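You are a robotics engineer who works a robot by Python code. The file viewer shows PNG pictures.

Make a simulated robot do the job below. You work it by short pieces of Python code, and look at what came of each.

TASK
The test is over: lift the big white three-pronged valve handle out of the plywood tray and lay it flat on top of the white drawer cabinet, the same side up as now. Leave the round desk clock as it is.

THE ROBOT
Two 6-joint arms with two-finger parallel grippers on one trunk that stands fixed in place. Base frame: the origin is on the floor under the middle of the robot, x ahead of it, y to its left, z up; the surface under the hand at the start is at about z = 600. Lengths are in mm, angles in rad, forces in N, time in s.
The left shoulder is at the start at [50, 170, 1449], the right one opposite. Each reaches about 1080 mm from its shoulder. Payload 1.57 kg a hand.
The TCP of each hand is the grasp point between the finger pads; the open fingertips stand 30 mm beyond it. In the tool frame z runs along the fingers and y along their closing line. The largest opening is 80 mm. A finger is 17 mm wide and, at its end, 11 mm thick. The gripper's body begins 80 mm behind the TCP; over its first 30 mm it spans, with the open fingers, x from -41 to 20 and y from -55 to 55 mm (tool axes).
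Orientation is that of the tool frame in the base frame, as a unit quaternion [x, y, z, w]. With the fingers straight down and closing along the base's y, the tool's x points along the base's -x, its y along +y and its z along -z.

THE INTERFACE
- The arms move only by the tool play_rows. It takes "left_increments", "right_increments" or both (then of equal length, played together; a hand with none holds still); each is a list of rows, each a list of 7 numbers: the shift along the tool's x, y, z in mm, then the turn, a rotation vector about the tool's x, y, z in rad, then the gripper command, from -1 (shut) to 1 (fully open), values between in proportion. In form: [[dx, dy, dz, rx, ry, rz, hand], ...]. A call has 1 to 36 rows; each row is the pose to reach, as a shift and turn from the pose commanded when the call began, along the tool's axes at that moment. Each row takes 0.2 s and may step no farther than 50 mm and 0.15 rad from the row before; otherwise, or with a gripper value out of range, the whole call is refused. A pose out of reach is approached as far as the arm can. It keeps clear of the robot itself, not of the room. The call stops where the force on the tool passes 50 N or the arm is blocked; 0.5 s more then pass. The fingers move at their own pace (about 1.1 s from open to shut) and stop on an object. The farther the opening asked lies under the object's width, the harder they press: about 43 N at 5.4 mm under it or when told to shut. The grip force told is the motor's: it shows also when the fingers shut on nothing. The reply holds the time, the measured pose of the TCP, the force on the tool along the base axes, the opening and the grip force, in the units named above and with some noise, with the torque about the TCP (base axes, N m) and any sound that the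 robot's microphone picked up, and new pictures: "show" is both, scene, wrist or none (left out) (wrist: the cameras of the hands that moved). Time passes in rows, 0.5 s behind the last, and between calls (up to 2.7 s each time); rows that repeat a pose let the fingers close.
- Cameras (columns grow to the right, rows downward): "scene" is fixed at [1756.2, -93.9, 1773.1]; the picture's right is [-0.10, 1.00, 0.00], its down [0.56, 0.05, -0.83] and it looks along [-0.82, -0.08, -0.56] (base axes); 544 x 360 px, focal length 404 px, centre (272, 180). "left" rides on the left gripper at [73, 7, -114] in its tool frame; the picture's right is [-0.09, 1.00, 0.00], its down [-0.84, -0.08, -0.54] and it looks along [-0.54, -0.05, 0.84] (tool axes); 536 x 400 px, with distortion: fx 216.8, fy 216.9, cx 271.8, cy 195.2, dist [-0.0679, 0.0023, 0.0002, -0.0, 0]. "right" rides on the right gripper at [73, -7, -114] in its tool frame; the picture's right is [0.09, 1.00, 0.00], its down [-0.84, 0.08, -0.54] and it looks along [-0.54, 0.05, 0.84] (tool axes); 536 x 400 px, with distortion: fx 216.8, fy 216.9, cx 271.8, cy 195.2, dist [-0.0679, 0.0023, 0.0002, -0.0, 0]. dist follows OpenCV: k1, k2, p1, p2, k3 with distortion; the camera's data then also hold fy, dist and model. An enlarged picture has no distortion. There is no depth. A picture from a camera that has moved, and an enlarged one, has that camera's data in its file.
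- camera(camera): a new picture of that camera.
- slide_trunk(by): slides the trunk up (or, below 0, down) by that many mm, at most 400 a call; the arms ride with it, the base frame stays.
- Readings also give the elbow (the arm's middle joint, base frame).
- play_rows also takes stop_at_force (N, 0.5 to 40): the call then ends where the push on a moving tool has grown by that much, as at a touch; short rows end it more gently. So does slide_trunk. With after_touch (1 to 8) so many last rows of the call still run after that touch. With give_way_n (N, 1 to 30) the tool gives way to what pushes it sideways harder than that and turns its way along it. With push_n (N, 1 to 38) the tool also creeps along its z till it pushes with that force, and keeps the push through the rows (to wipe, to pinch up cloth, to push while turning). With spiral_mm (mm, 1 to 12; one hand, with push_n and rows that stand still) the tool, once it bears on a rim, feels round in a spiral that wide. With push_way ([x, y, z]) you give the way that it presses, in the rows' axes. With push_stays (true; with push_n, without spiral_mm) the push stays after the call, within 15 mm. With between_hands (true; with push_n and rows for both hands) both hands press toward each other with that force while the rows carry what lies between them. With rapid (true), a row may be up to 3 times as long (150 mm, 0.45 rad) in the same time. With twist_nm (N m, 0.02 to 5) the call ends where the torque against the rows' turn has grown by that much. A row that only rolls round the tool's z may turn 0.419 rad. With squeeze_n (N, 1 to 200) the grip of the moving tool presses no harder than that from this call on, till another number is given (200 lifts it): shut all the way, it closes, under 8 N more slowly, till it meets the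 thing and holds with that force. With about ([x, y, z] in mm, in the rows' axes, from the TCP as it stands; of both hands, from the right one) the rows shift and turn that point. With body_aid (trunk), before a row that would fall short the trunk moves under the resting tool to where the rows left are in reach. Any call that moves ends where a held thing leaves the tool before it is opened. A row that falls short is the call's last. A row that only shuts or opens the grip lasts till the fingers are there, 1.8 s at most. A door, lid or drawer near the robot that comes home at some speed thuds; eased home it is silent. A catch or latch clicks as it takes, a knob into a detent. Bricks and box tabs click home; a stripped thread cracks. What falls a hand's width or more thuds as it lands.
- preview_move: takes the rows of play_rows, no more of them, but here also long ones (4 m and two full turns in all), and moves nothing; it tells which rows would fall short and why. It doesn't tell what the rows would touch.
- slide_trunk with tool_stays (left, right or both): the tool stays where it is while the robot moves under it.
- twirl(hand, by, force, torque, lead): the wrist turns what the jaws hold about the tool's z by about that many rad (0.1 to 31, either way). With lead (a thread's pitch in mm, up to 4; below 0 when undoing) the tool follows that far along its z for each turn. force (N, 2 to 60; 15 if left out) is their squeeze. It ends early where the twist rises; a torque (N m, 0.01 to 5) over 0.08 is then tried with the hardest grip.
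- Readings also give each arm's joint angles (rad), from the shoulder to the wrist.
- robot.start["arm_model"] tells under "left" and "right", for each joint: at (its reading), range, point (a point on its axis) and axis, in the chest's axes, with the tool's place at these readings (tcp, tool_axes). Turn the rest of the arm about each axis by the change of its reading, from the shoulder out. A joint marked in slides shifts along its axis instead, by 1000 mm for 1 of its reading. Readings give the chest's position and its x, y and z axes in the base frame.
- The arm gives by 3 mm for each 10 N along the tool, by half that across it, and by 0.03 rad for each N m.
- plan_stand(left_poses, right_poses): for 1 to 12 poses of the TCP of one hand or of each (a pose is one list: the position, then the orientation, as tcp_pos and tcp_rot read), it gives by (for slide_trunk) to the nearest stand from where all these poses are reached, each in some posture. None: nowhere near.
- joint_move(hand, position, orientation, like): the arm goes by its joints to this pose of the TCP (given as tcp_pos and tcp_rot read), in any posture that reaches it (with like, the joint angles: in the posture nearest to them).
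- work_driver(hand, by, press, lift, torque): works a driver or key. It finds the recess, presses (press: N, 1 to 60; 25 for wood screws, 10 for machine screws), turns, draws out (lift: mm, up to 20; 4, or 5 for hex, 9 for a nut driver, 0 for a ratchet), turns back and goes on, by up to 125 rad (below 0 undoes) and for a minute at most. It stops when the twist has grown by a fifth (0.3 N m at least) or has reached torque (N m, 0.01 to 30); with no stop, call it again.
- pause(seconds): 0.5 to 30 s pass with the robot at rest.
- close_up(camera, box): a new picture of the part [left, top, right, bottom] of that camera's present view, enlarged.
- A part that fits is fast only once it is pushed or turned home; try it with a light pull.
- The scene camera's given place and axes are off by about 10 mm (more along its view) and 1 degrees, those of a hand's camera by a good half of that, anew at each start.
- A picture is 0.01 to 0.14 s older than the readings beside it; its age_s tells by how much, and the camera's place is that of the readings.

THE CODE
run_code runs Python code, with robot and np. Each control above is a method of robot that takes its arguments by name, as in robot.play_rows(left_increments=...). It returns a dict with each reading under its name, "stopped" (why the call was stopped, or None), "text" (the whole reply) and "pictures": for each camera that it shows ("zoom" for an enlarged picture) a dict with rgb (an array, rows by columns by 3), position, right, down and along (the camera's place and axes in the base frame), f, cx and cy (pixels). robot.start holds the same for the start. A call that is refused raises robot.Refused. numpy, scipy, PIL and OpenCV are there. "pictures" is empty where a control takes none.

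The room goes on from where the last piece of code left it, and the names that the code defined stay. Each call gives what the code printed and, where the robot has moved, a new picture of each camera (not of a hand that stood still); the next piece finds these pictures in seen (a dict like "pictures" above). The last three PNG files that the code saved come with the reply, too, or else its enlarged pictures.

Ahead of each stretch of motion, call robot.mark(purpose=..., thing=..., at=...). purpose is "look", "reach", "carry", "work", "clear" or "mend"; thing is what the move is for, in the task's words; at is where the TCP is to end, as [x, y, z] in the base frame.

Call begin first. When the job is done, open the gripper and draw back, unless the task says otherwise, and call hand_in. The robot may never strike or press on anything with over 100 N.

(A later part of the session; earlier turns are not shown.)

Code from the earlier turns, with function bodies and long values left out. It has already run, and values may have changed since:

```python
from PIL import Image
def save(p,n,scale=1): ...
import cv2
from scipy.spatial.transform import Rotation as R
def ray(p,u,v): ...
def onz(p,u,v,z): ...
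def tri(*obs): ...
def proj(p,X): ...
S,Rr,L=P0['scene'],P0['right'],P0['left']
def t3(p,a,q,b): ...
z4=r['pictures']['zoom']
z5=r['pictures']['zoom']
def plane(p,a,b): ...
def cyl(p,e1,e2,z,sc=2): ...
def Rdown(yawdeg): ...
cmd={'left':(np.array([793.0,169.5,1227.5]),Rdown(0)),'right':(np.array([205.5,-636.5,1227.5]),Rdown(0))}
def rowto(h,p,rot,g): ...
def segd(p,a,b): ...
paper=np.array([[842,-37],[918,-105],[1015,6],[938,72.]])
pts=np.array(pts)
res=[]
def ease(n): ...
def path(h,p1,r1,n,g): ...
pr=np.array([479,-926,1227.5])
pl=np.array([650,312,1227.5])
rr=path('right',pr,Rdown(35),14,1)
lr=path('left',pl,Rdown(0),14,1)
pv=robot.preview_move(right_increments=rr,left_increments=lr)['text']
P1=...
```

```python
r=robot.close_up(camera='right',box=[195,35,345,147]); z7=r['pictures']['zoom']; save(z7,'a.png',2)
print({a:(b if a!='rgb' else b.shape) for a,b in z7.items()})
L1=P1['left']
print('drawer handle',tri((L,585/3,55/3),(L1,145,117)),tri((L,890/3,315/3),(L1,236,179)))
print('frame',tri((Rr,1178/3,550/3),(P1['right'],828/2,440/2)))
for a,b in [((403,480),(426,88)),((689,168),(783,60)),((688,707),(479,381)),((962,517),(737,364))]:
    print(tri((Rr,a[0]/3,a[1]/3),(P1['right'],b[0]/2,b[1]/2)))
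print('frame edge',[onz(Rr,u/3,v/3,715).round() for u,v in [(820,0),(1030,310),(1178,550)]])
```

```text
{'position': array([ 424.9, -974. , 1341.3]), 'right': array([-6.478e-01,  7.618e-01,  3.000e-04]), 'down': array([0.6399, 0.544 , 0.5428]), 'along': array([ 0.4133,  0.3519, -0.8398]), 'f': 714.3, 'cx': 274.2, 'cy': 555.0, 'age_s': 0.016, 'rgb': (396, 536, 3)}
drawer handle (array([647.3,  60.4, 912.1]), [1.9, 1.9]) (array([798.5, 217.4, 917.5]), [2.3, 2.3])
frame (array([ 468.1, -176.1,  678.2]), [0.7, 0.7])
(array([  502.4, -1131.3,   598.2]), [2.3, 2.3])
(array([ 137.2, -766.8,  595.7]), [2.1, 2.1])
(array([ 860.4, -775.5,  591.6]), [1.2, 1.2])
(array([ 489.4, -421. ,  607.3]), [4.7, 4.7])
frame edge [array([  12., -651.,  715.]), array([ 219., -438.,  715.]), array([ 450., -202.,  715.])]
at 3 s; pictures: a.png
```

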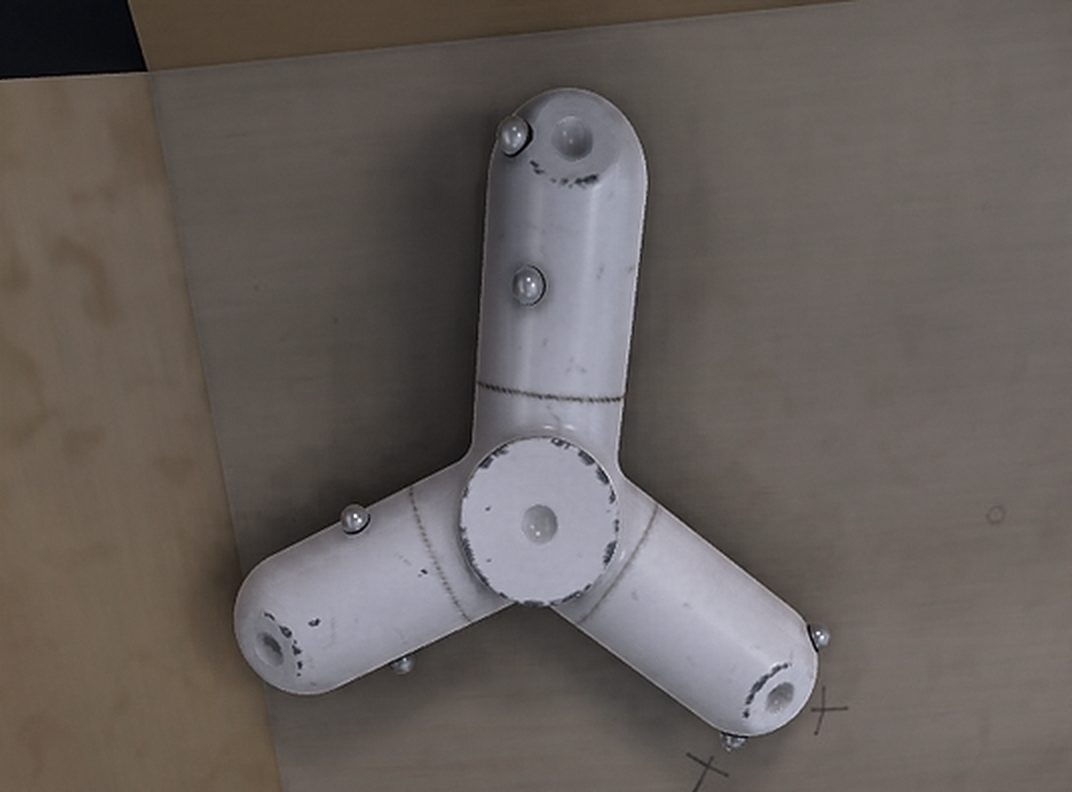

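```python
def t2(*o): return tri(*[(p,u/2,v/2) for p,u,v in o])
print('hub',t2((z4,463,590),(z7,539,524)))
print('speck',t2((z4,406,614),(z7,488,509)))
print('A',t2((z4,164,193),(z7,572,137)))
print('B',t2((z4,929,569),(z7,780,695)))
print('m1',t2((z4,106,233),(z7,512,135)))
print('m2',t2((z4,243,371),(z7,527,285)))
print('cross',t2((z4,1009,634),(z7,710,768)))
for z in (630,640,650): print(cyl(z7,[(488,190),(474,430)],[(646,200),(621,440)],z))
```

```text
hub (array([ 519.7, -898.4,  680.8]), [2.1, 2.1])
speck (array([ 530.3, -918.4,  678.9]), [1.2, 1.2])
A (array([ 405.5, -978. ,  660.6]), [0.9, 0.9])
B (array([ 507.8, -758.4,  662.4]), [0.5, 0.5])
m1 (array([ 419.9, -996.8,  660.5]), [1.5, 1.5])
m2 (array([ 455.2, -959.4,  671.1]), [1.0, 1.0])
cross (array([ 566.1, -740.3,  601.1]), [1.8, 1.8])
(array([ 458. , -940.4,  630. ]), np.float64(-144.7), np.float64(66.5))
(array([ 457.5, -940.9,  640. ]), np.float64(-144.7), np.float64(65.6))
(array([ 457.1, -941.3,  650. ]), np.float64(-144.7), np.float64(64.6))
at 3 s; pictures: none, as the robot has not moved
```

```python
robot.mark(purpose='reach',thing='white three-pronged valve handle',at=[480,-925,640])
r=robot.slide_trunk(by=-400); print(r['text'])
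r=robot.close_up(camera='right',box=[150,0,400,187]); z8=r['pictures']['zoom']; save(z8,'a.png',2)
```

```text
t: 8.2
left_tcp_pos: [650.8, 312.6, 828.5]
left_tcp_rot: [0.0, 1.0, 0.0, -0.001]
left_contact_force: [0.2, -0.2, 0.4]
left_wrist_torque: [0.02, 0.0, 0.03]
left_opening: 80.0
left_finger_force: 0.1
left_joint angles: [0.232, 0.0, 0.093, 0.126, 0.0, -1.571, -0.232]
left_elbow: [549.2, 287.6, 1049.0]
right_tcp_pos: [478.9, -925.3, 827.7]
right_tcp_rot: [-0.301, 0.954, 0.0, 0.0]
right_contact_force: [0.0, -0.6, -0.5]
right_wrist_torque: [0.01, 0.01, 0.0]
right_opening: 80.1
right_finger_force: 0.1
right_joint angles: [1.054, 0.0, 0.237, 0.23, 0.002, -1.569, -1.665]
right_elbow: [429.7, -839.0, 1048.1]
trunk travel left (down, up): [-554.0, 416.0]
chest position: [-0.6, -0.9, 1047.9]
chest axes: [[1.0, 0.0, -0.0004], [0.0, 1.0, 0.0009], [0.0004, -0.0009, 1.0]]
at 8 s; pictures: scene, right, left, a.png
```

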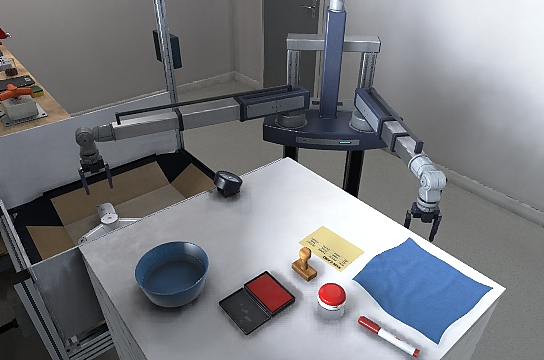

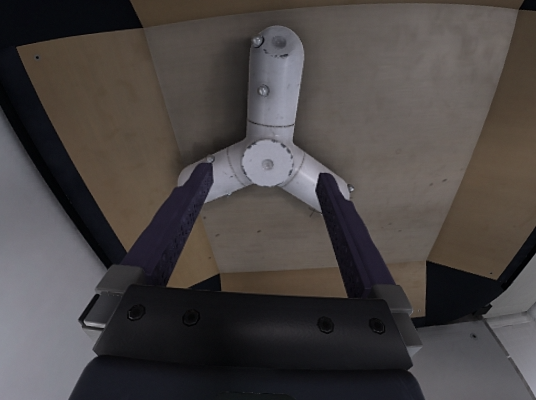

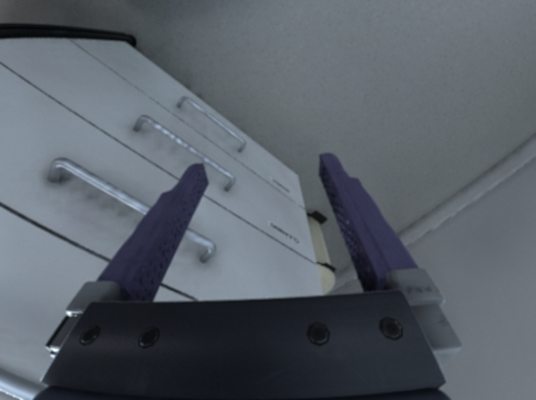

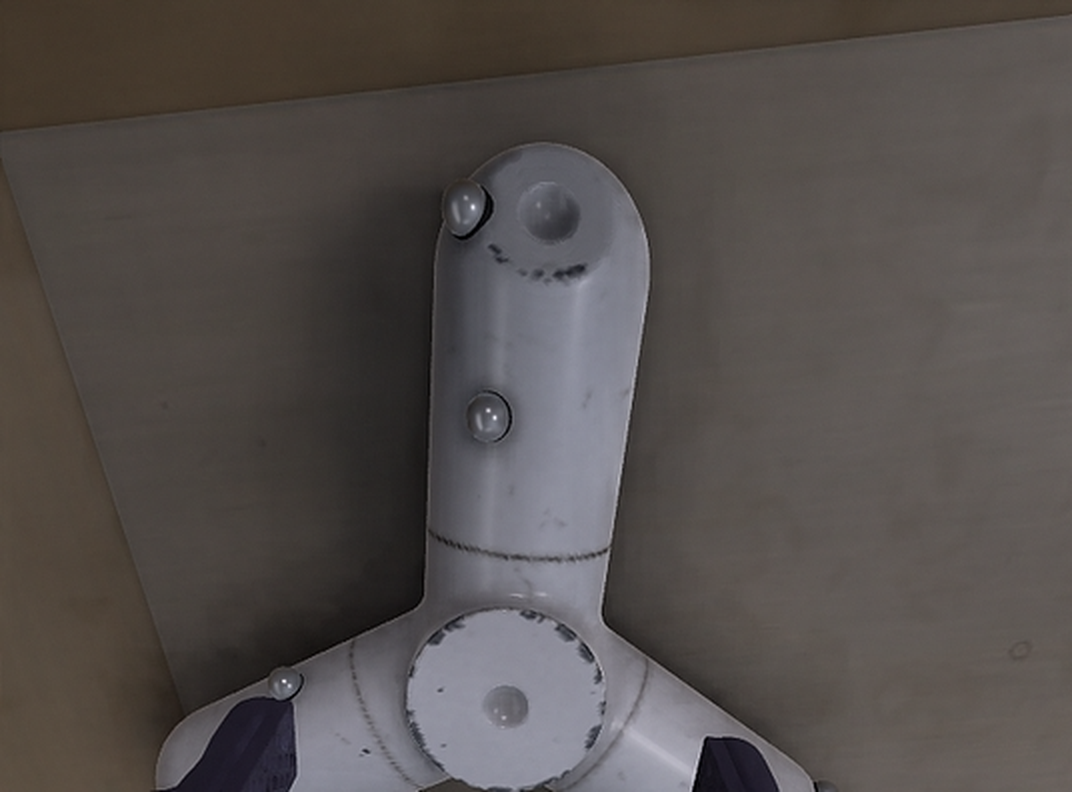

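```python
tcp=np.array([478.9,-925.3,827.7]); Rt=R.from_quat([-0.301,0.954,0,0])
def tl(X): return Rt.inv().apply(np.array(X)-tcp).round(1)
h=t2((z4,463,590),(z7,539,524),(z8,505,706)); print('hub',h,tl(h[0]),tl(onz(z8,505/2,706/2,680)))
print('m2',t2((z4,243,371),(z7,527,285),(z8,488,417)))
for z in (630,635,640,650):
    c=cyl(z8,[(434,290),(425,590)],[(646,300),(603,600)],z); print(c,tl(c[0]))
for uv in [(422,604),(604,623),(428,530),(610,549)]: print(uv,tl(onz(z8,uv[0]/2,uv[1]/2,638)))
W=seen['right']
print('tips',[tl(onz(W,u/3,v/3,tcp[2]-30)) for u,v in [(636,492),(639,546),(960,519),(947,572)]])
```

```text
hub (array([ 519.8, -898.8,  679.6]), [1.7, 2.5, 0.8]) [-48.7  -1.8 148.1] [-47.7  -1.9 147.7]
m2 (array([ 454.9, -959.7,  670.8]), [0.6, 1.4, 0.8])
(array([ 457. , -942.3,  630. ]), np.float64(-144.8), np.float64(66.8)) [ 27.7  -1.4 197.7]
(array([ 456.5, -942.8,  635. ]), np.float64(-144.8), np.float64(65.8)) [ 28.4  -1.5 192.7]
(array([ 455.9, -943.4,  640. ]), np.float64(-144.8), np.float64(64.7)) [ 29.2  -1.6 187.7]
(array([ 454.8, -944.4,  650. ]), np.float64(-144.8), np.float64(62.5)) [ 30.7  -1.8 177.7]
(422, 604) [-28.8 -35.1 189.7]
(604, 623) [-29.7  33.3 189.7]
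(428, 530) [ -1.9 -33.8 189.7]
(610, 549) [ -2.4  31.4 189.7]
tips [array([  4. , -44.7,  30. ]), array([-11. , -44.7,  30. ]), array([ 4.1, 34.7, 30. ]), array([-11.3,  34.6,  30. ])]
at 8 s; pictures: none, as the robot has not moved
```

```python
r=robot.slide_trunk(by=-118); print(r['text'])
tcp=np.array(r['right_tcp_pos']); Rt=R.from_quat(r['right_tcp_rot'])
r=robot.close_up(camera='right',box=[150,70,400,257]); z9=r['pictures']['zoom']; save(z9,'a.png',2)
```

```text
t: 10.1
left_tcp_pos: [649.2, 312.1, 712.0]
left_tcp_rot: [0.0, 1.0, 0.0, -0.001]
left_contact_force: [0.6, -0.3, 0.0]
left_wrist_torque: [0.01, -0.01, 0.0]
left_opening: 80.0
left_finger_force: 0.1
left_joint angles: [0.232, 0.0, 0.093, 0.126, 0.0, -1.571, -0.232]
left_elbow: [552.9, 288.3, 931.9]
right_tcp_pos: [479.6, -925.8, 710.2]
right_tcp_rot: [-0.301, 0.954, 0.0, 0.0]
right_contact_force: [-0.8, 0.1, -0.4]
right_wrist_torque: [0.01, -0.02, 0.01]
right_opening: 80.1
right_finger_force: 0.1
right_joint angles: [1.054, 0.0, 0.237, 0.23, 0.0, -1.569, -1.667]
right_elbow: [430.4, -839.3, 929.2]
trunk travel left (down, up): [-436.0, 534.0]
chest position: [1.2, -2.3, 930.3]
chest axes: [[1.0, 0.0, -0.0003], [0.0, 1.0, 0.0009], [0.0003, -0.0009, 1.0]]
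at 10 s; pictures: scene, right, left, a.png
```

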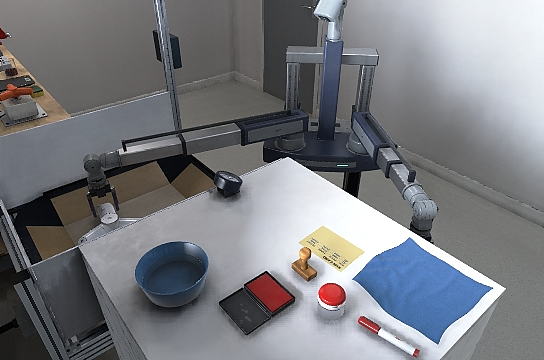

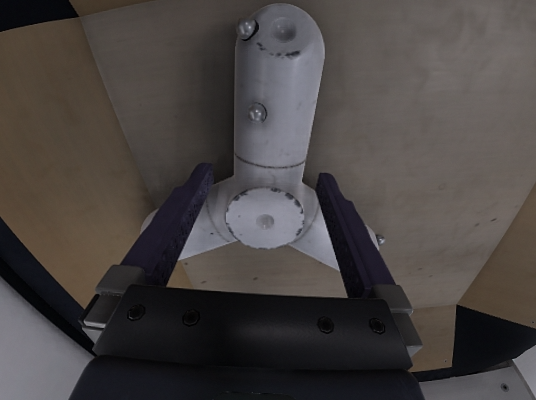

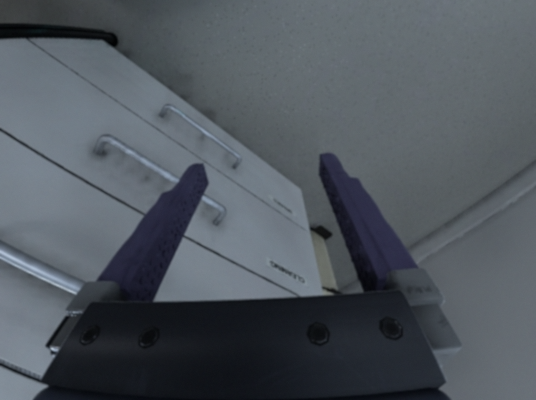

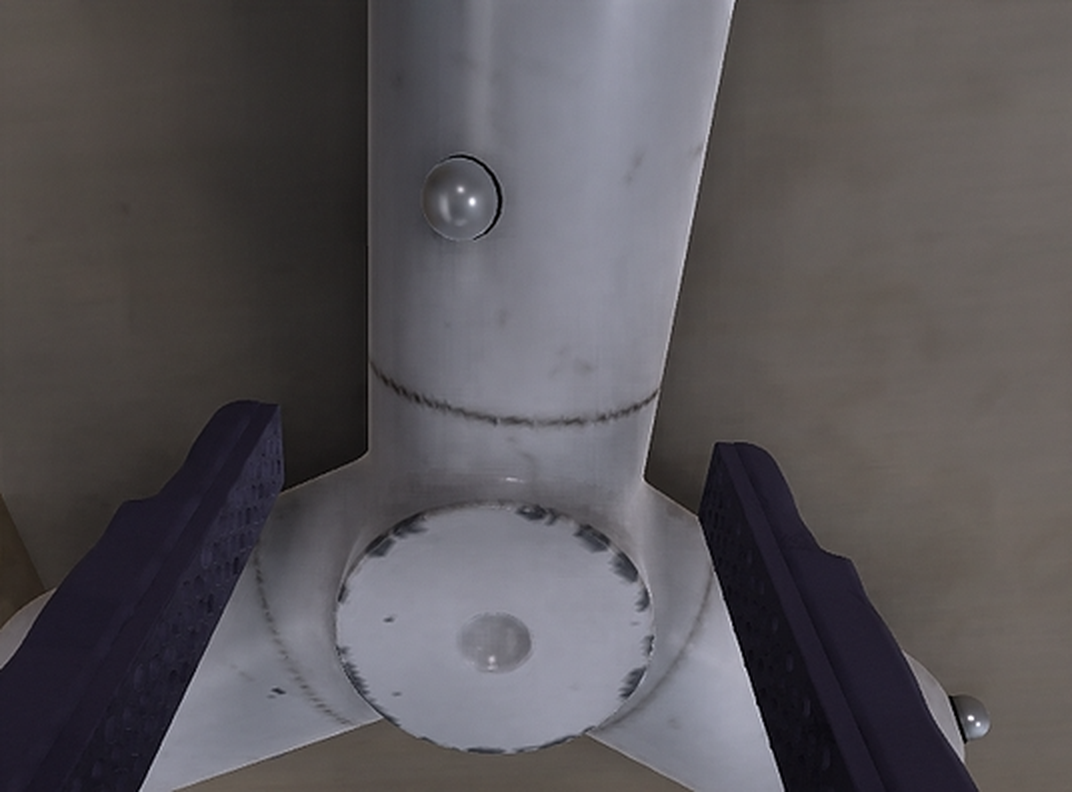

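```python
h=t2((z4,463,590),(z8,505,706),(z9,494,643)); print('hub',h,tl(h[0]),tl(onz(z9,494/2,643/2,680)))
print(t2((z8,505,706),(z9,494,643)))
for z in (630,635,640,650):
    c=cyl(z9,[(369,20),(368,430)],[(732,20),(650,440)],z); print(c,tl(c[0]))
for uv in [(367,456),(645,482),(370,361),(659,392)]: print(uv,tl(onz(z9,uv[0]/2,uv[1]/2,640)))
print('tips',[tl(onz(z9,u/2,v/2,tcp[2]-30)) for u,v in [(279,405),(284,488),(717,443),(699,520)]])
print('hub rim',[tl(onz(z9,u/2,v/2,680)) for u,v in [(336,630),(654,640),(505,503),(487,753)]])
```

```text
hub (array([ 518.5, -899.6,  681.3]), [0.7, 0.3, 0.6]) [-46.9  -0.9  28.9] [-48.7  -1.   30.2]
(array([ 517.7, -900.5,  683.5]), [0.0, 0.0])
(array([ 459.3, -940.4,  630. ]), np.float64(-145.2), np.float64(67.8)) [25.  -0.3 80.2]
(array([ 458.4, -941.2,  635. ]), np.float64(-145.2), np.float64(66.0)) [26.2 -0.4 75.2]
(array([ 457.5, -942. ,  640. ]), np.float64(-145.2), np.float64(64.3)) [27.4 -0.6 70.2]
(array([ 455.7, -943.7,  650. ]), np.float64(-145.2), np.float64(60.8)) [29.8 -0.9 60.2]
(367, 456) [-28.2 -33.6  70.2]
(645, 482) [-29.1  32.8  70.2]
(370, 361) [ -4.3 -32.8  70.2]
(659, 392) [-5.8 32.  70.2]
tips [array([  2.6, -43.1,  30. ]), array([-14.5, -43.1,  30. ]), array([ 2.3, 36. , 30. ]), array([-14.3,  36. ,  30. ])]
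hub rim [array([-48.2, -34.2,  30.2]), array([-44.8,  32.6,  30.2]), array([-14.1,  -1.5,  30.2]), array([-81.9,  -0.1,  30.2])]
at 10 s; pictures: none, as the robot has not moved
```

```python
def brief(r,h='right'):
    print({k:r[k] for k in r if k.startswith(h) and ('tcp' in k or 'force' in k or 'torque' in k or 'open' in k)},r['stopped'])
r=robot.play_rows(right_increments=[[-2.5,1.5,0,0,0,0,1],[-5,3,0,0,0,0,1]]); brief(r)
r=robot.slide_trunk(by=-70,stop_at_force=6); print(r['text'])
if r['stopped'] is None and abs(r['right_tcp_pos'][2]-640)<4:
    r=robot.play_rows(right_increments=[[0,0,0,0,0,0,-1]]); print(r['text'])
```

```text
{'right_tcp_pos': [481.4, -918.7, 709.3], 'right_tcp_rot': [-0.301, 0.954, 0.0, 0.001], 'right_contact_force': [0.7, 0.4, 0.1], 'right_wrist_torque': [0.0, 0.0, 0.02], 'right_opening': 80.1, 'right_finger_force': 0.0} None
t: 15.8
left_tcp_pos: [649.0, 312.4, 640.5]
left_tcp_rot: [0.0, 1.0, 0.0, -0.001]
left_contact_force: [0.0, 0.5, 0.7]
left_wrist_torque: [-0.01, -0.01, 0.03]
left_opening: 80.0
left_finger_force: 0.0
left_joint angles: [0.232, 0.0, 0.093, 0.124, 0.0, -1.571, -0.232]
left_elbow: [551.0, 287.7, 862.7]
right_tcp_pos: [482.5, -919.7, 638.4]
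right_tcp_rot: [-0.302, 0.953, 0.0, -0.001]
right_contact_force: [-0.3, -0.5, -0.4]
right_wrist_torque: [0.0, -0.01, -0.06]
right_opening: 80.1
right_finger_force: 0.0
right_joint angles: [1.047, 0.0, 0.236, 0.229, 0.0, -1.569, -1.66]
right_elbow: [433.2, -831.9, 863.9]
trunk travel left (down, up): [-366.0, 604.0]
chest position: [0.6, -0.8, 860.2]
chest axes: [[1.0, 0.0, -0.0004], [0.0, 1.0, 0.0009], [0.0004, -0.0009, 1.0]]
t: 17.1
left_tcp_pos: [649.0, 312.3, 640.6]
left_tcp_rot: [0.0, 1.0, 0.0, -0.001]
left_contact_force: [0.4, -0.1, 0.4]
left_mean force: [-0.18, 0.11, 0.1]
left_wrist_torque: [0.03, 0.04, -0.01]
left_opening: 80.0
left_finger_force: 0.0
left_joint angles: [0.232, 0.0, 0.093, 0.124, 0.0, -1.571, -0.232]
left_elbow: [551.0, 287.7, 862.7]
right_tcp_pos: [482.3, -920.1, 638.5]
right_tcp_rot: [-0.3, 0.954, 0.002, 0.001]
right_contact_force: [0.5, -1.1, 0.5]
right_mean force: [0.21, -0.15, 0.2]
right_wrist_torque: [0.06, 0.04, -0.04]
right_opening: 65.1
right_finger_force: 42.8
right_joint angles: [1.049, 0.0, 0.236, 0.229, 0.0, -1.571, -1.658]
right_elbow: [431.1, -833.0, 859.0]
right joints allow a turn about the tool's z of: [4.538, -1.222]
trunk travel left (down, up): [-366.0, 604.0]
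chest position: [0.6, -0.8, 860.3]
chest axes: [[1.0, -0.0001, -0.0003], [0.0001, 1.0, 0.0009], [0.0003, -0.0009, 1.0]]
at 17 s; pictures: scene, right, left
```

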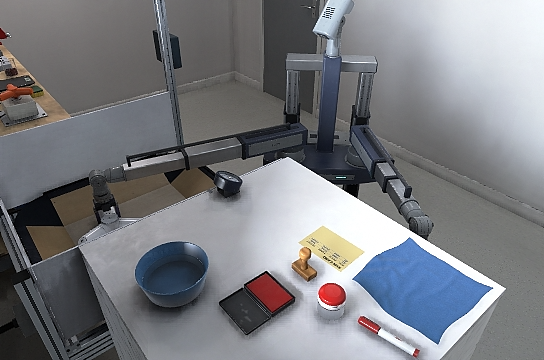

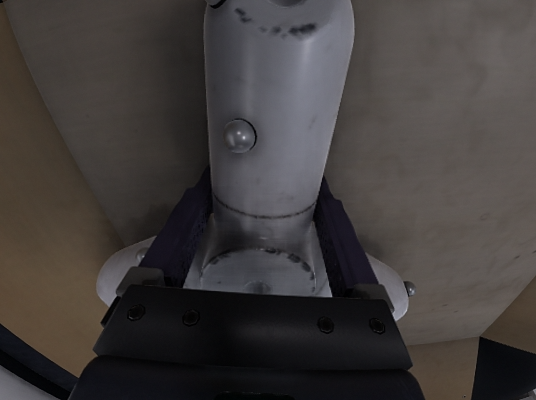

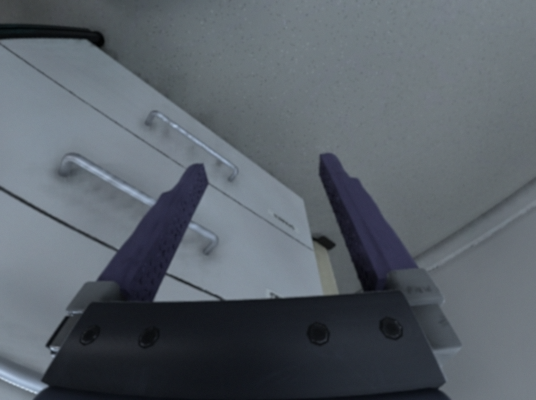

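```python
G0=seen['right']
robot.mark(purpose='carry',thing='white three-pronged valve handle',at=[717,-161,1039])
r=robot.slide_trunk(by=140); print(r['text'])
```

```text
t: 19.1
left_tcp_pos: [650.2, 311.8, 782.6]
left_tcp_rot: [0.0, 1.0, 0.0, -0.001]
left_contact_force: [0.6, 0.6, 1.2]
left_wrist_torque: [-0.04, -0.04, -0.01]
left_opening: 80.0
left_finger_force: 0.0
left_joint angles: [0.234, 0.0, 0.093, 0.124, 0.0, -1.571, -0.232]
left_elbow: [551.7, 287.1, 1004.8]
right_tcp_pos: [482.3, -919.7, 779.9]
right_tcp_rot: [-0.302, 0.953, -0.001, 0.0]
right_contact_force: [-0.4, 0.2, -3.7]
right_wrist_torque: [-0.09, 0.15, -0.02]
right_opening: 65.1
right_finger_force: 42.3
right_joint angles: [1.047, 0.0, 0.236, 0.229, 0.0, -1.569, -1.66]
right_elbow: [434.7, -832.5, 999.0]
trunk travel left (down, up): [-506.0, 464.0]
chest position: [-0.6, -0.7, 1001.3]
chest axes: [[1.0, 0.0, -0.0003], [0.0, 1.0, 0.001], [0.0003, -0.001, 1.0]]
at 19 s; pictures: scene, right, left
```

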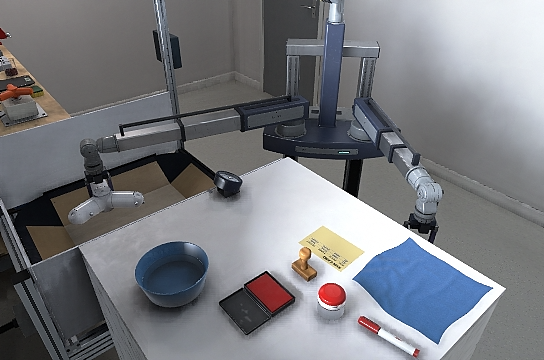

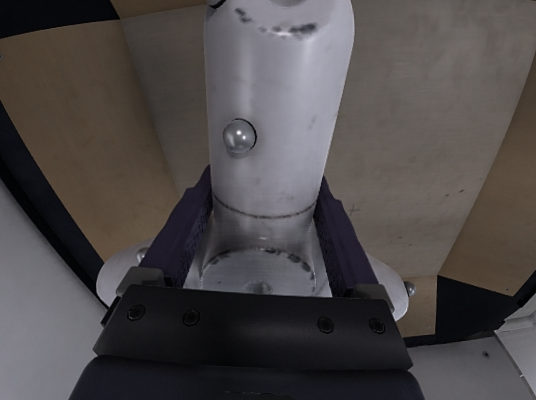

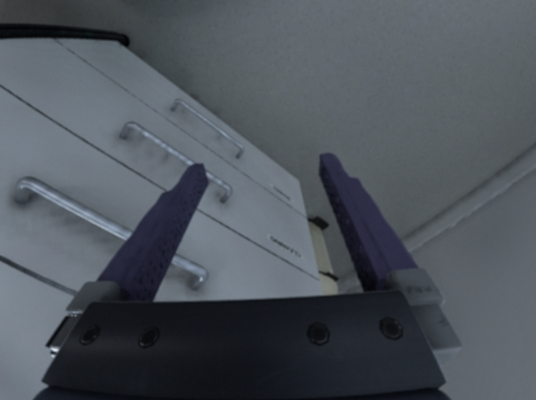

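```python
o,d=ray(z5,470/3,845/3); print('clock top',(o+d*(690-o[0])/d[0]).round(),(o+d*(740-o[0])/d[0]).round())
r=robot.slide_trunk(by=400); brief(r)
if r['stopped'] is None and r['right_opening']>60:
    z=r['right_tcp_pos'][2]
    cmd['right']=(np.array([482,-920,z]),Rdown(35))
    pr=np.array([717,-159,z]); rr=path('right',pr,Rdown(30),28,-1)
    pv=robot.preview_move(right_increments=rr)['text']; print(pv)
    if 'every row' in pv and z>1170:
        r=robot.play_rows(right_increments=rr,show='both'); print(r['text']); P2=r['pictures']; cmd['right']=(pr,Rdown(30))
        save(P2['right'],'a.png',2); save(P2['scene'],'b.png',2)
```

```text
clock top [ 690. -350. 1074.] [ 740. -338. 1107.]
{'right_tcp_pos': [481.1, -920.8, 1178.7], 'right_tcp_rot': [-0.302, 0.953, -0.001, 0.0], 'right_contact_force': [-0.3, -0.8, -4.2], 'right_wrist_torque': [-0.06, 0.15, 0.01], 'right_opening': 65.1, 'right_finger_force': 42.6} None
right hand would fall short: row 16 (row 16: the arm can't take that pose from this posture; short by 11.0 mm and 0.0 rad; another posture of the arm reaches the last pose; with body_aid the robot looks for a place from which the rows are in reach)
at 24 s; pictures: scene, right, left
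```

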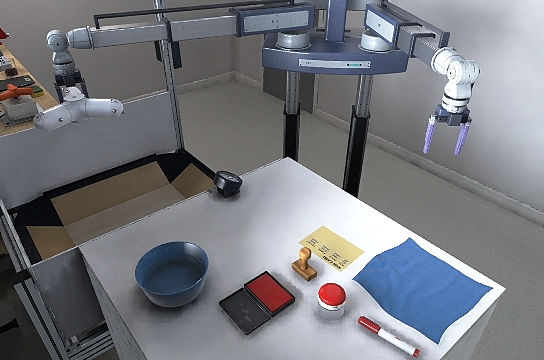

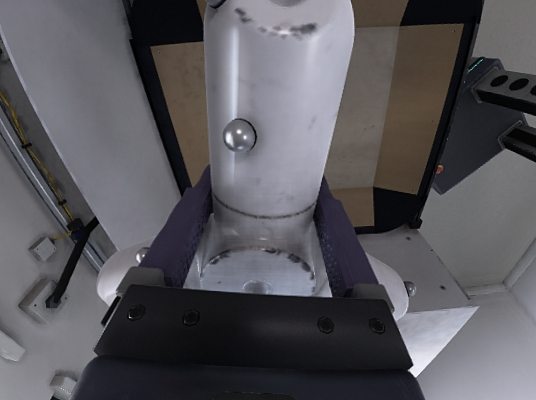

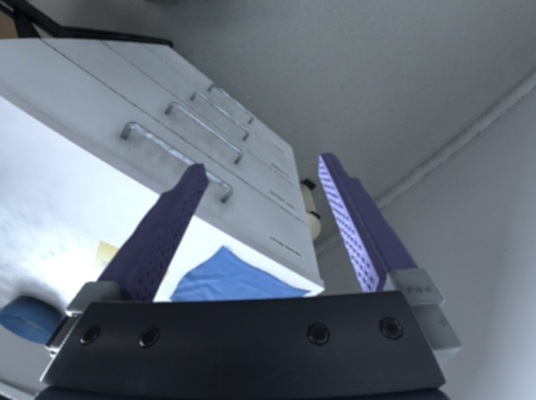

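```python
for n in (28,30,32,34,36):
    rr=path('right',pr,Rdown(30),n,-1)
    print(n,robot.preview_move(right_increments=rr)['text'])
r=robot.close_up(camera='scene',box=[183,155,273,215]); zc=r['pictures']['zoom']; save(zc,'a.png',2)
```

```text
28 right hand would fall short: row 16 (row 16: the arm can't take that pose from this posture; short by 11.0 mm and 0.0 rad; another posture of the arm reaches the last pose; with body_aid the robot looks for a place from which the rows are in reach)
30 right hand would fall short: row 16 (row 16: the arm can't take that pose from this posture; short by 11.0 mm and 0.0 rad; another posture of the arm reaches the last pose; with body_aid the robot looks for a place from which the rows are in reach)
32 every row is in reach
34 every row is in reach
36 every row is in reach
at 24 s; pictures: scene, a.png
```

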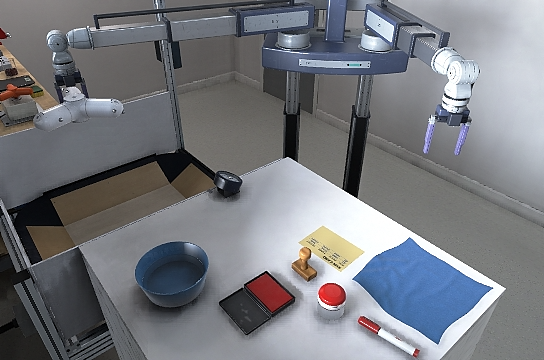

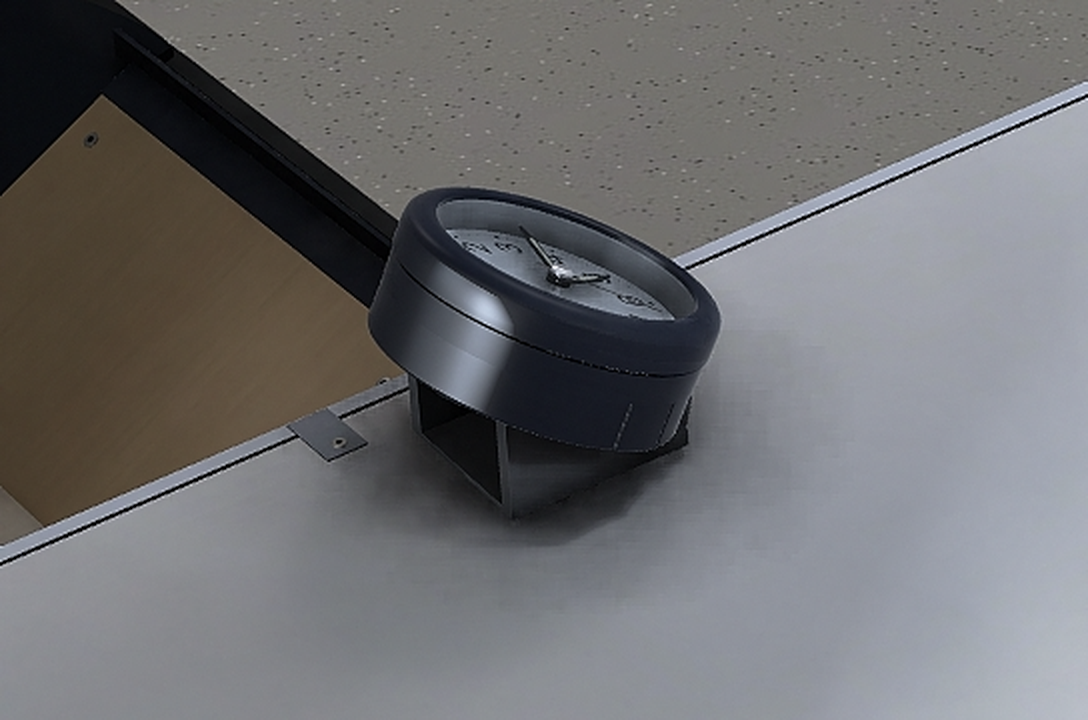

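```python
print([onz(zc,u/2,v/2,1000).round() for u,v in [(510,520),(412,430),(690,443)]])
robot.mark(purpose='carry',thing='white three-pronged valve handle',at=[717,-159,1039])
rr=path('right',pr,Rdown(30),34,-1)
r=robot.play_rows(right_increments=rr,show='both'); print(r['text']); P2=r['pictures']; cmd['right']=(pr,Rdown(30))
tcp=np.array(r['right_tcp_pos']); Rt=R.from_quat(r['right_tcp_rot'])
def footprint(p,name,sc,z=1000):
    im=np.array(Image.fromarray(p['rgb']).resize((p['rgb'].shape[1]*sc,p['rgb'].shape[0]*sc),Image.LANCZOS))
    xd=Rt.apply([1,0,0]); hub=tcp-38*xd; a0=np.arctan2(xd[1],xd[0])
    for k in range(3):
        a=a0+k*2*np.pi/3; e=np.array([np.cos(a),np.sin(a),0]); n=np.array([-e[1],e[0],0])
        q=[hub+s_*e-33*n for s_ in np.linspace(19,130,8)]+[hub+130*e+33*(np.cos(t)*e+np.sin(t)*n) for t in np.linspace(-1.57,1.57,10)]+[hub+s_*e+33*n for s_ in np.linspace(130,19,8)]
        uv=np.array([proj(p,[x[0],x[1],z])*sc for x in q]).astype(np.int32)
        cv2.polylines(im,[uv],False,(0,255,0),1)
    Image.fromarray(im).save(name)
footprint(P2['right'],'a.png',2); footprint(P2['scene'],'b.png',3)
```

```text
[array([ 737., -345., 1000.]), array([ 699., -380., 1000.]), array([ 698., -303., 1000.])]
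t: 31.0
left_tcp_pos: [651.1, 311.8, 1179.6]
left_tcp_rot: [0.0, 1.0, 0.0, -0.001]
left_contact_force: [-0.7, 0.0, -0.3]
left_wrist_torque: [-0.02, -0.03, 0.02]
left_opening: 80.0
left_finger_force: 0.2
left_joint angles: [0.232, 0.0, 0.093, 0.124, 0.0, -1.571, -0.232]
left_elbow: [552.0, 290.9, 1400.7]
right_tcp_pos: [718.9, -157.4, 1180.4]
right_tcp_rot: [-0.26, 0.966, -0.002, -0.001]
right_contact_force: [0.1, 0.7, -3.5]
right_wrist_torque: [-0.08, 0.09, 0.01]
right_opening: 65.1
right_finger_force: 42.4
right_joint angles: [-0.017, 0.0, 0.136, 0.131, -0.002, -1.571, -0.508]
right_elbow: [618.3, -159.7, 1400.5]
right joints allow a turn about the tool's z of: [3.491, -2.443]
trunk travel left (down, up): [-906.0, 64.0]
chest position: [1.1, 0.3, 1401.2]
chest axes: [[1.0, 0.0, -0.001], [0.0, 1.0, -0.0002], [0.001, 0.0002, 1.0]]
at 31 s; pictures: scene, right, a.png, b.png
```

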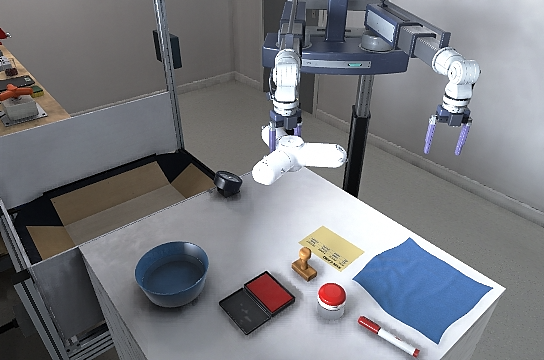

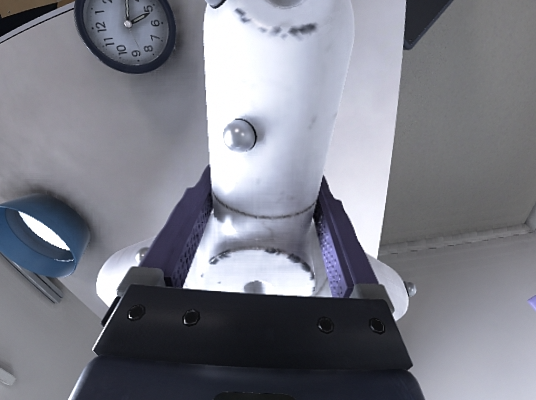

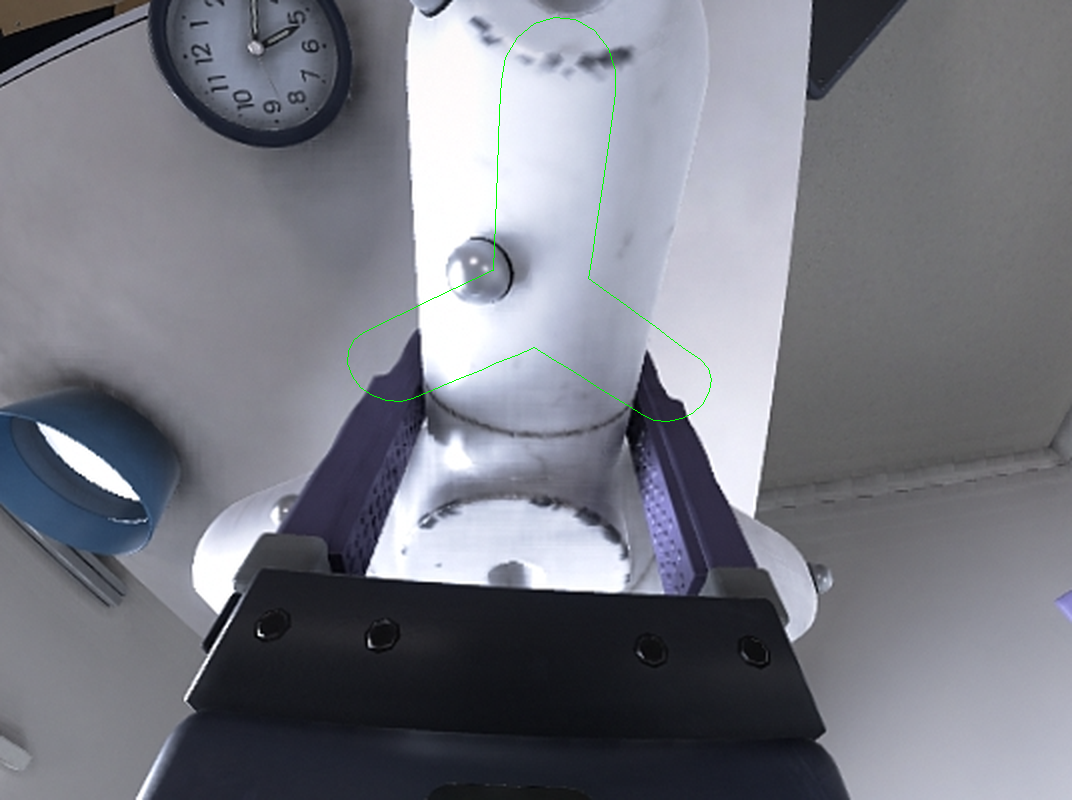

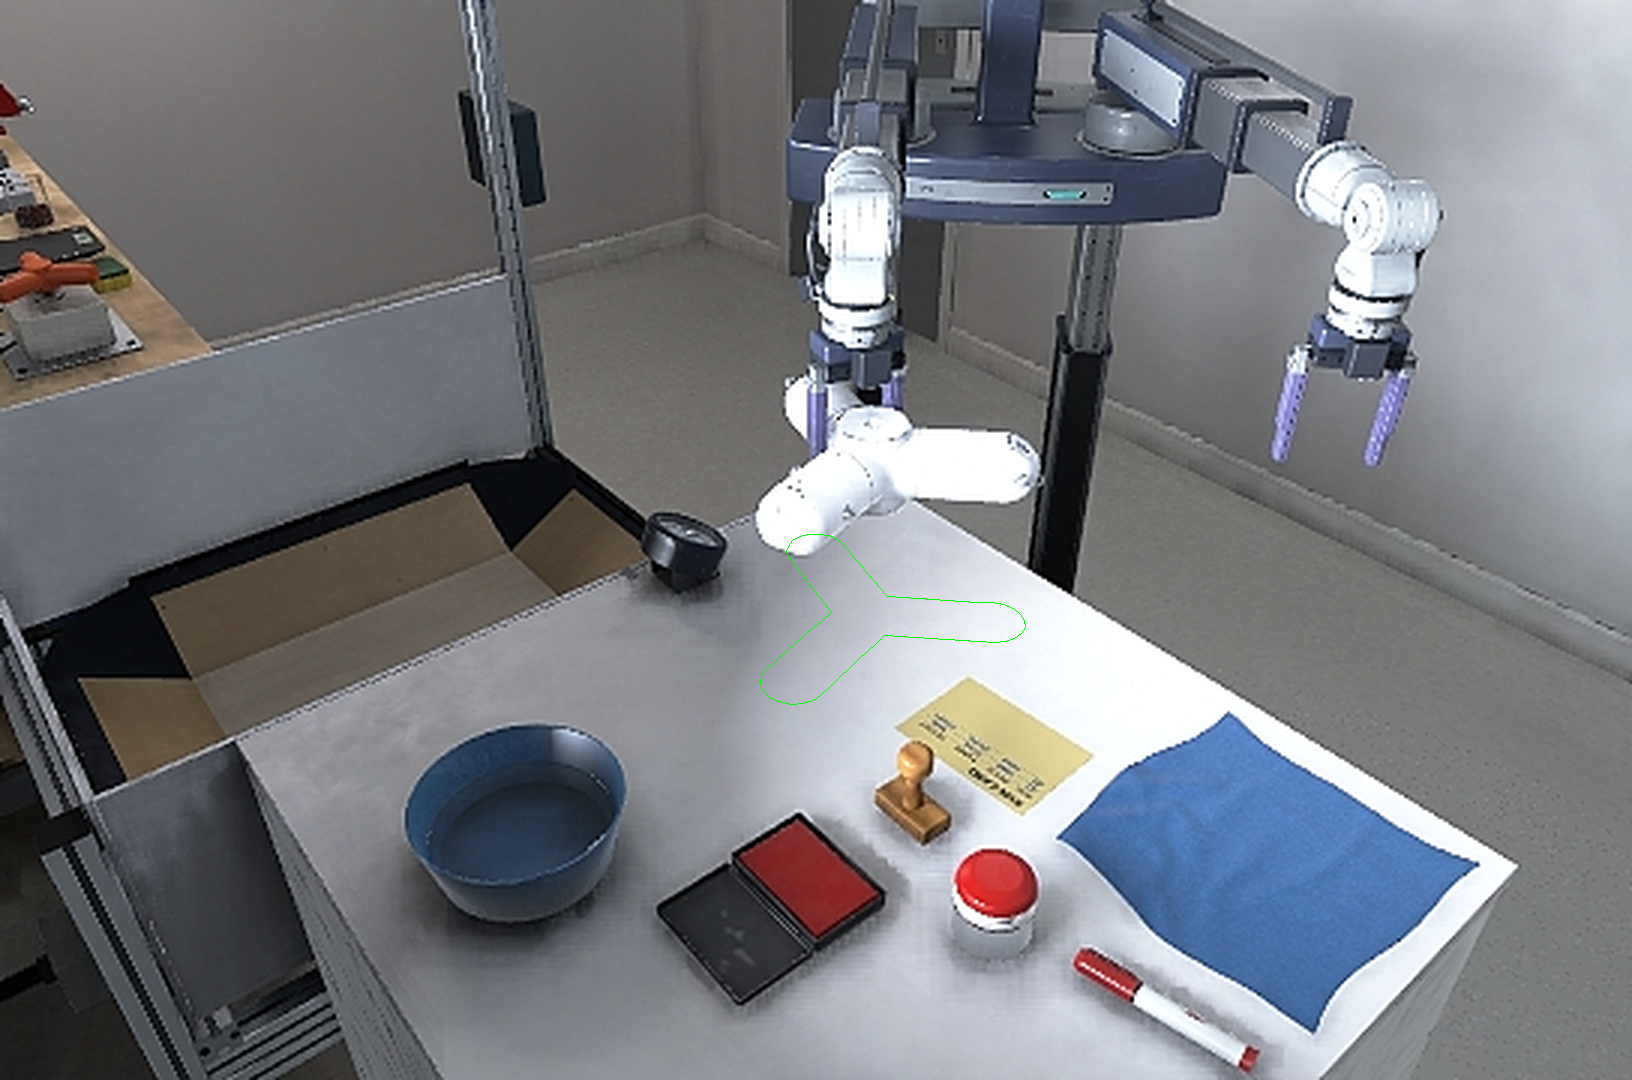

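```python
r=robot.slide_trunk(by=-118); brief(r)
if r['stopped'] is None:
    r=robot.slide_trunk(by=-34,stop_at_force=3); print(r['text'])
```

```text
{'right_tcp_pos': [717.4, -158.0, 1063.0], 'right_tcp_rot': [-0.26, 0.966, -0.001, -0.001], 'right_contact_force': [0.3, -0.3, -3.9], 'right_wrist_torque': [-0.07, 0.12, 0.02], 'right_opening': 65.1, 'right_finger_force': 42.4} None
t: 35.1
left_tcp_pos: [652.5, 312.8, 1037.9]
left_tcp_rot: [0.0, 1.0, 0.0, -0.001]
left_contact_force: [-0.3, 0.0, -0.1]
left_wrist_torque: [0.01, 0.06, 0.03]
left_opening: 80.0
left_finger_force: 0.0
left_joint angles: [0.232, 0.0, 0.093, 0.124, 0.0, -1.571, -0.232]
left_elbow: [553.6, 291.5, 1259.5]
right_tcp_pos: [721.0, -158.1, 1038.6]
right_tcp_rot: [-0.261, 0.965, -0.001, 0.004]
right_contact_force: [-0.3, 0.3, -3.7]
right_wrist_torque: [-0.11, 0.14, -0.01]
right_opening: 65.1
right_finger_force: 42.6
right_joint angles: [-0.016, 0.0, 0.136, 0.129, 0.002, -1.56, -0.51]
right_elbow: [618.9, -159.1, 1260.5]
trunk travel left (down, up): [-766.0, 204.0]
chest position: [1.9, 1.2, 1261.5]
chest axes: [[1.0, 0.0, -0.0014], [0.0, 1.0, -0.0002], [0.0014, 0.0002, 1.0]]
stopped: the force on the tool changed by as much as was asked; the commanded pose is now the measured one
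at 35 s; pictures: scene, right, left
```

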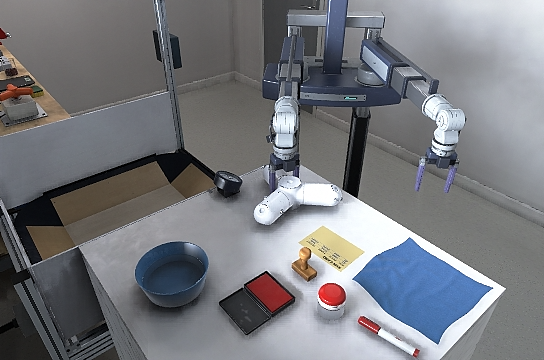

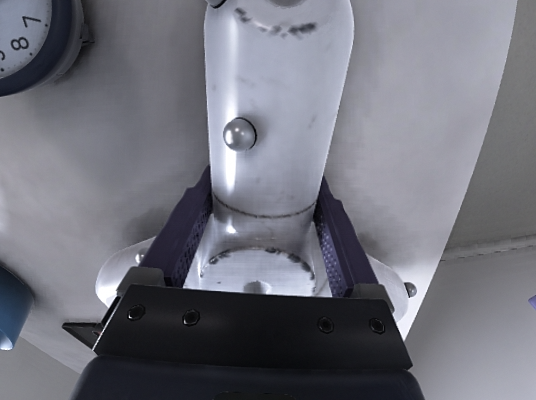

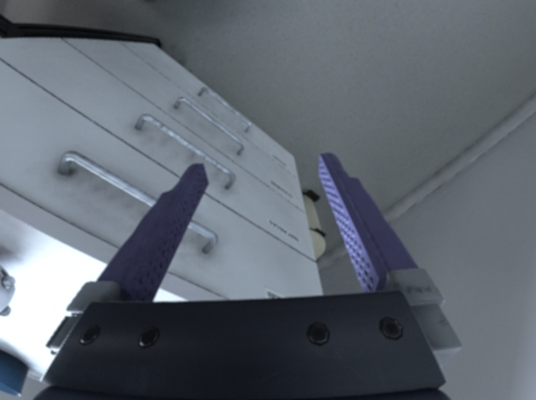

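```python
r=robot.slide_trunk(by=-1.5); brief(r)
r=robot.close_up(camera='scene',box=[235,150,355,230]); save(r['pictures']['zoom'],'a.png',2)
```

```text
{'right_tcp_pos': [720.8, -158.5, 1039.1], 'right_tcp_rot': [-0.259, 0.966, -0.001, 0.006], 'right_contact_force': [0.3, -0.4, -3.7], 'right_wrist_torque': [-0.08, 0.11, 0.0], 'right_opening': 65.1, 'right_finger_force': 42.6} None
at 36 s; pictures: scene, a.png
```

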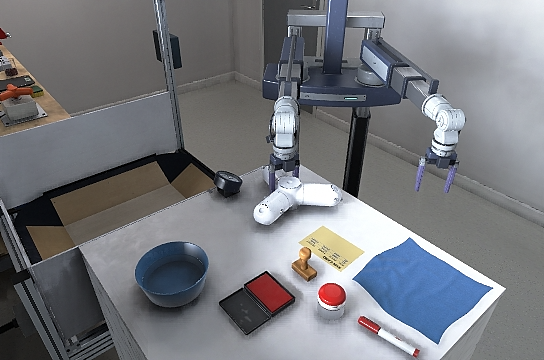

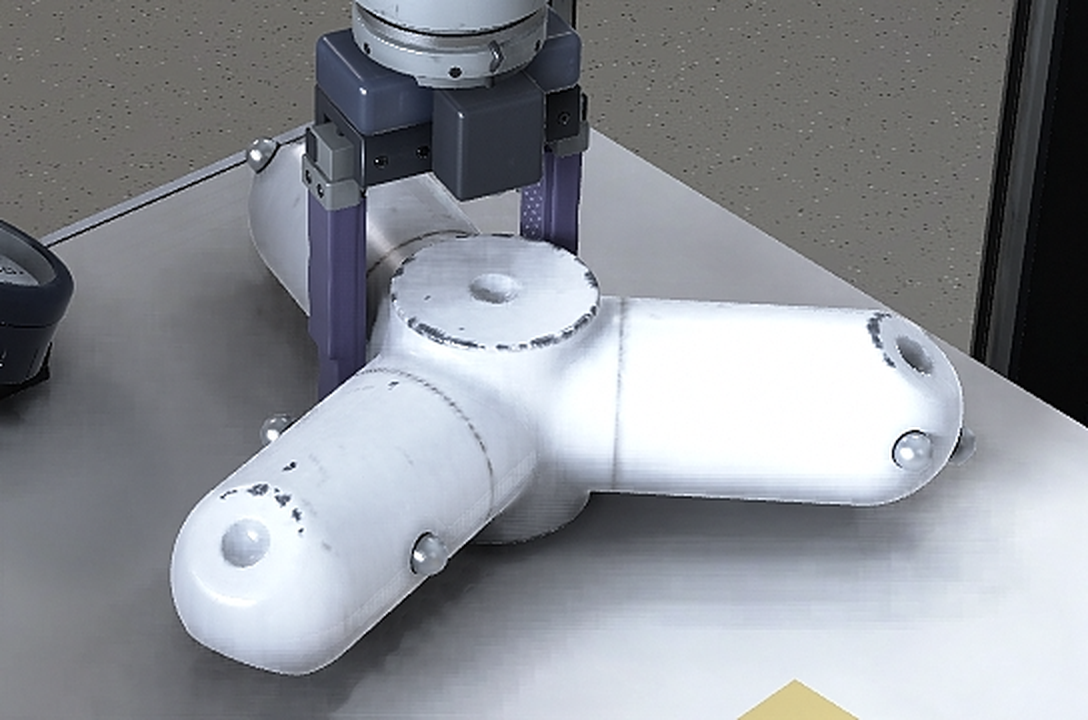

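```python
r=robot.slide_trunk(by=-3); print(r['text'])
```

```text
t: 36.3
left_tcp_pos: [648.3, 313.2, 1038.6]
left_tcp_rot: [0.0, 1.0, 0.0, -0.001]
left_contact_force: [0.0, -0.4, -0.1]
left_wrist_torque: [0.03, -0.01, -0.03]
left_opening: 80.0
left_finger_force: 0.0
left_joint angles: [0.232, 0.0, 0.093, 0.124, 0.0, -1.571, -0.232]
left_elbow: [551.6, 289.2, 1261.7]
right_tcp_pos: [719.0, -160.6, 1039.6]
right_tcp_rot: [-0.26, 0.966, -0.001, 0.013]
right_contact_force: [3.9, -2.5, 30.2]
right_wrist_torque: [0.09, -0.11, -0.03]
right_opening: 65.7
right_finger_force: 42.8
right_joint angles: [-0.014, 0.0, 0.134, 0.129, 0.005, -1.548, -0.513]
right_elbow: [615.0, -162.5, 1256.7]
trunk travel left (down, up): [-761.0, 209.0]
chest position: [-2.2, -0.2, 1258.5]
chest axes: [[1.0, 0.0, 0.001], [0.0, 1.0, -0.0005], [-0.001, 0.0005, 1.0]]
at 36 s; pictures: scene
```

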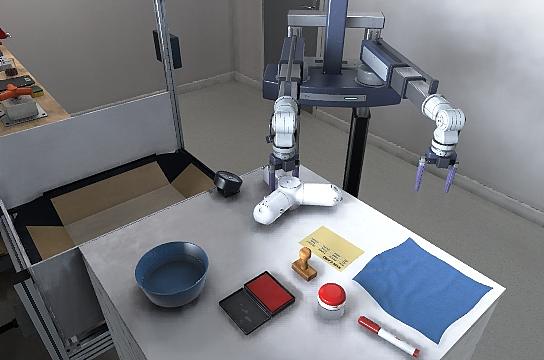

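```python
robot.mark(purpose='clear',thing='white three-pronged valve handle',at=[719,-160,1200])
r=robot.slide_trunk(by=2); brief(r)
if r['right_contact_force'][2]<20:
    r=robot.play_rows(right_increments=[[0,0,0,0,0,0,1]]); print(r['text'])
r=robot.close_up(camera='scene',box=[235,150,355,230]); save(r['pictures']['zoom'],'a.png',2)
```

```text
{'right_tcp_pos': [718.9, -160.7, 1039.6], 'right_tcp_rot': [-0.26, 0.966, -0.001, 0.013], 'right_contact_force': [3.4, -1.4, 30.4], 'right_wrist_torque': [0.07, -0.17, -0.04], 'right_opening': 65.5, 'right_finger_force': 42.7} None
at 37 s; pictures: scene, a.png
```

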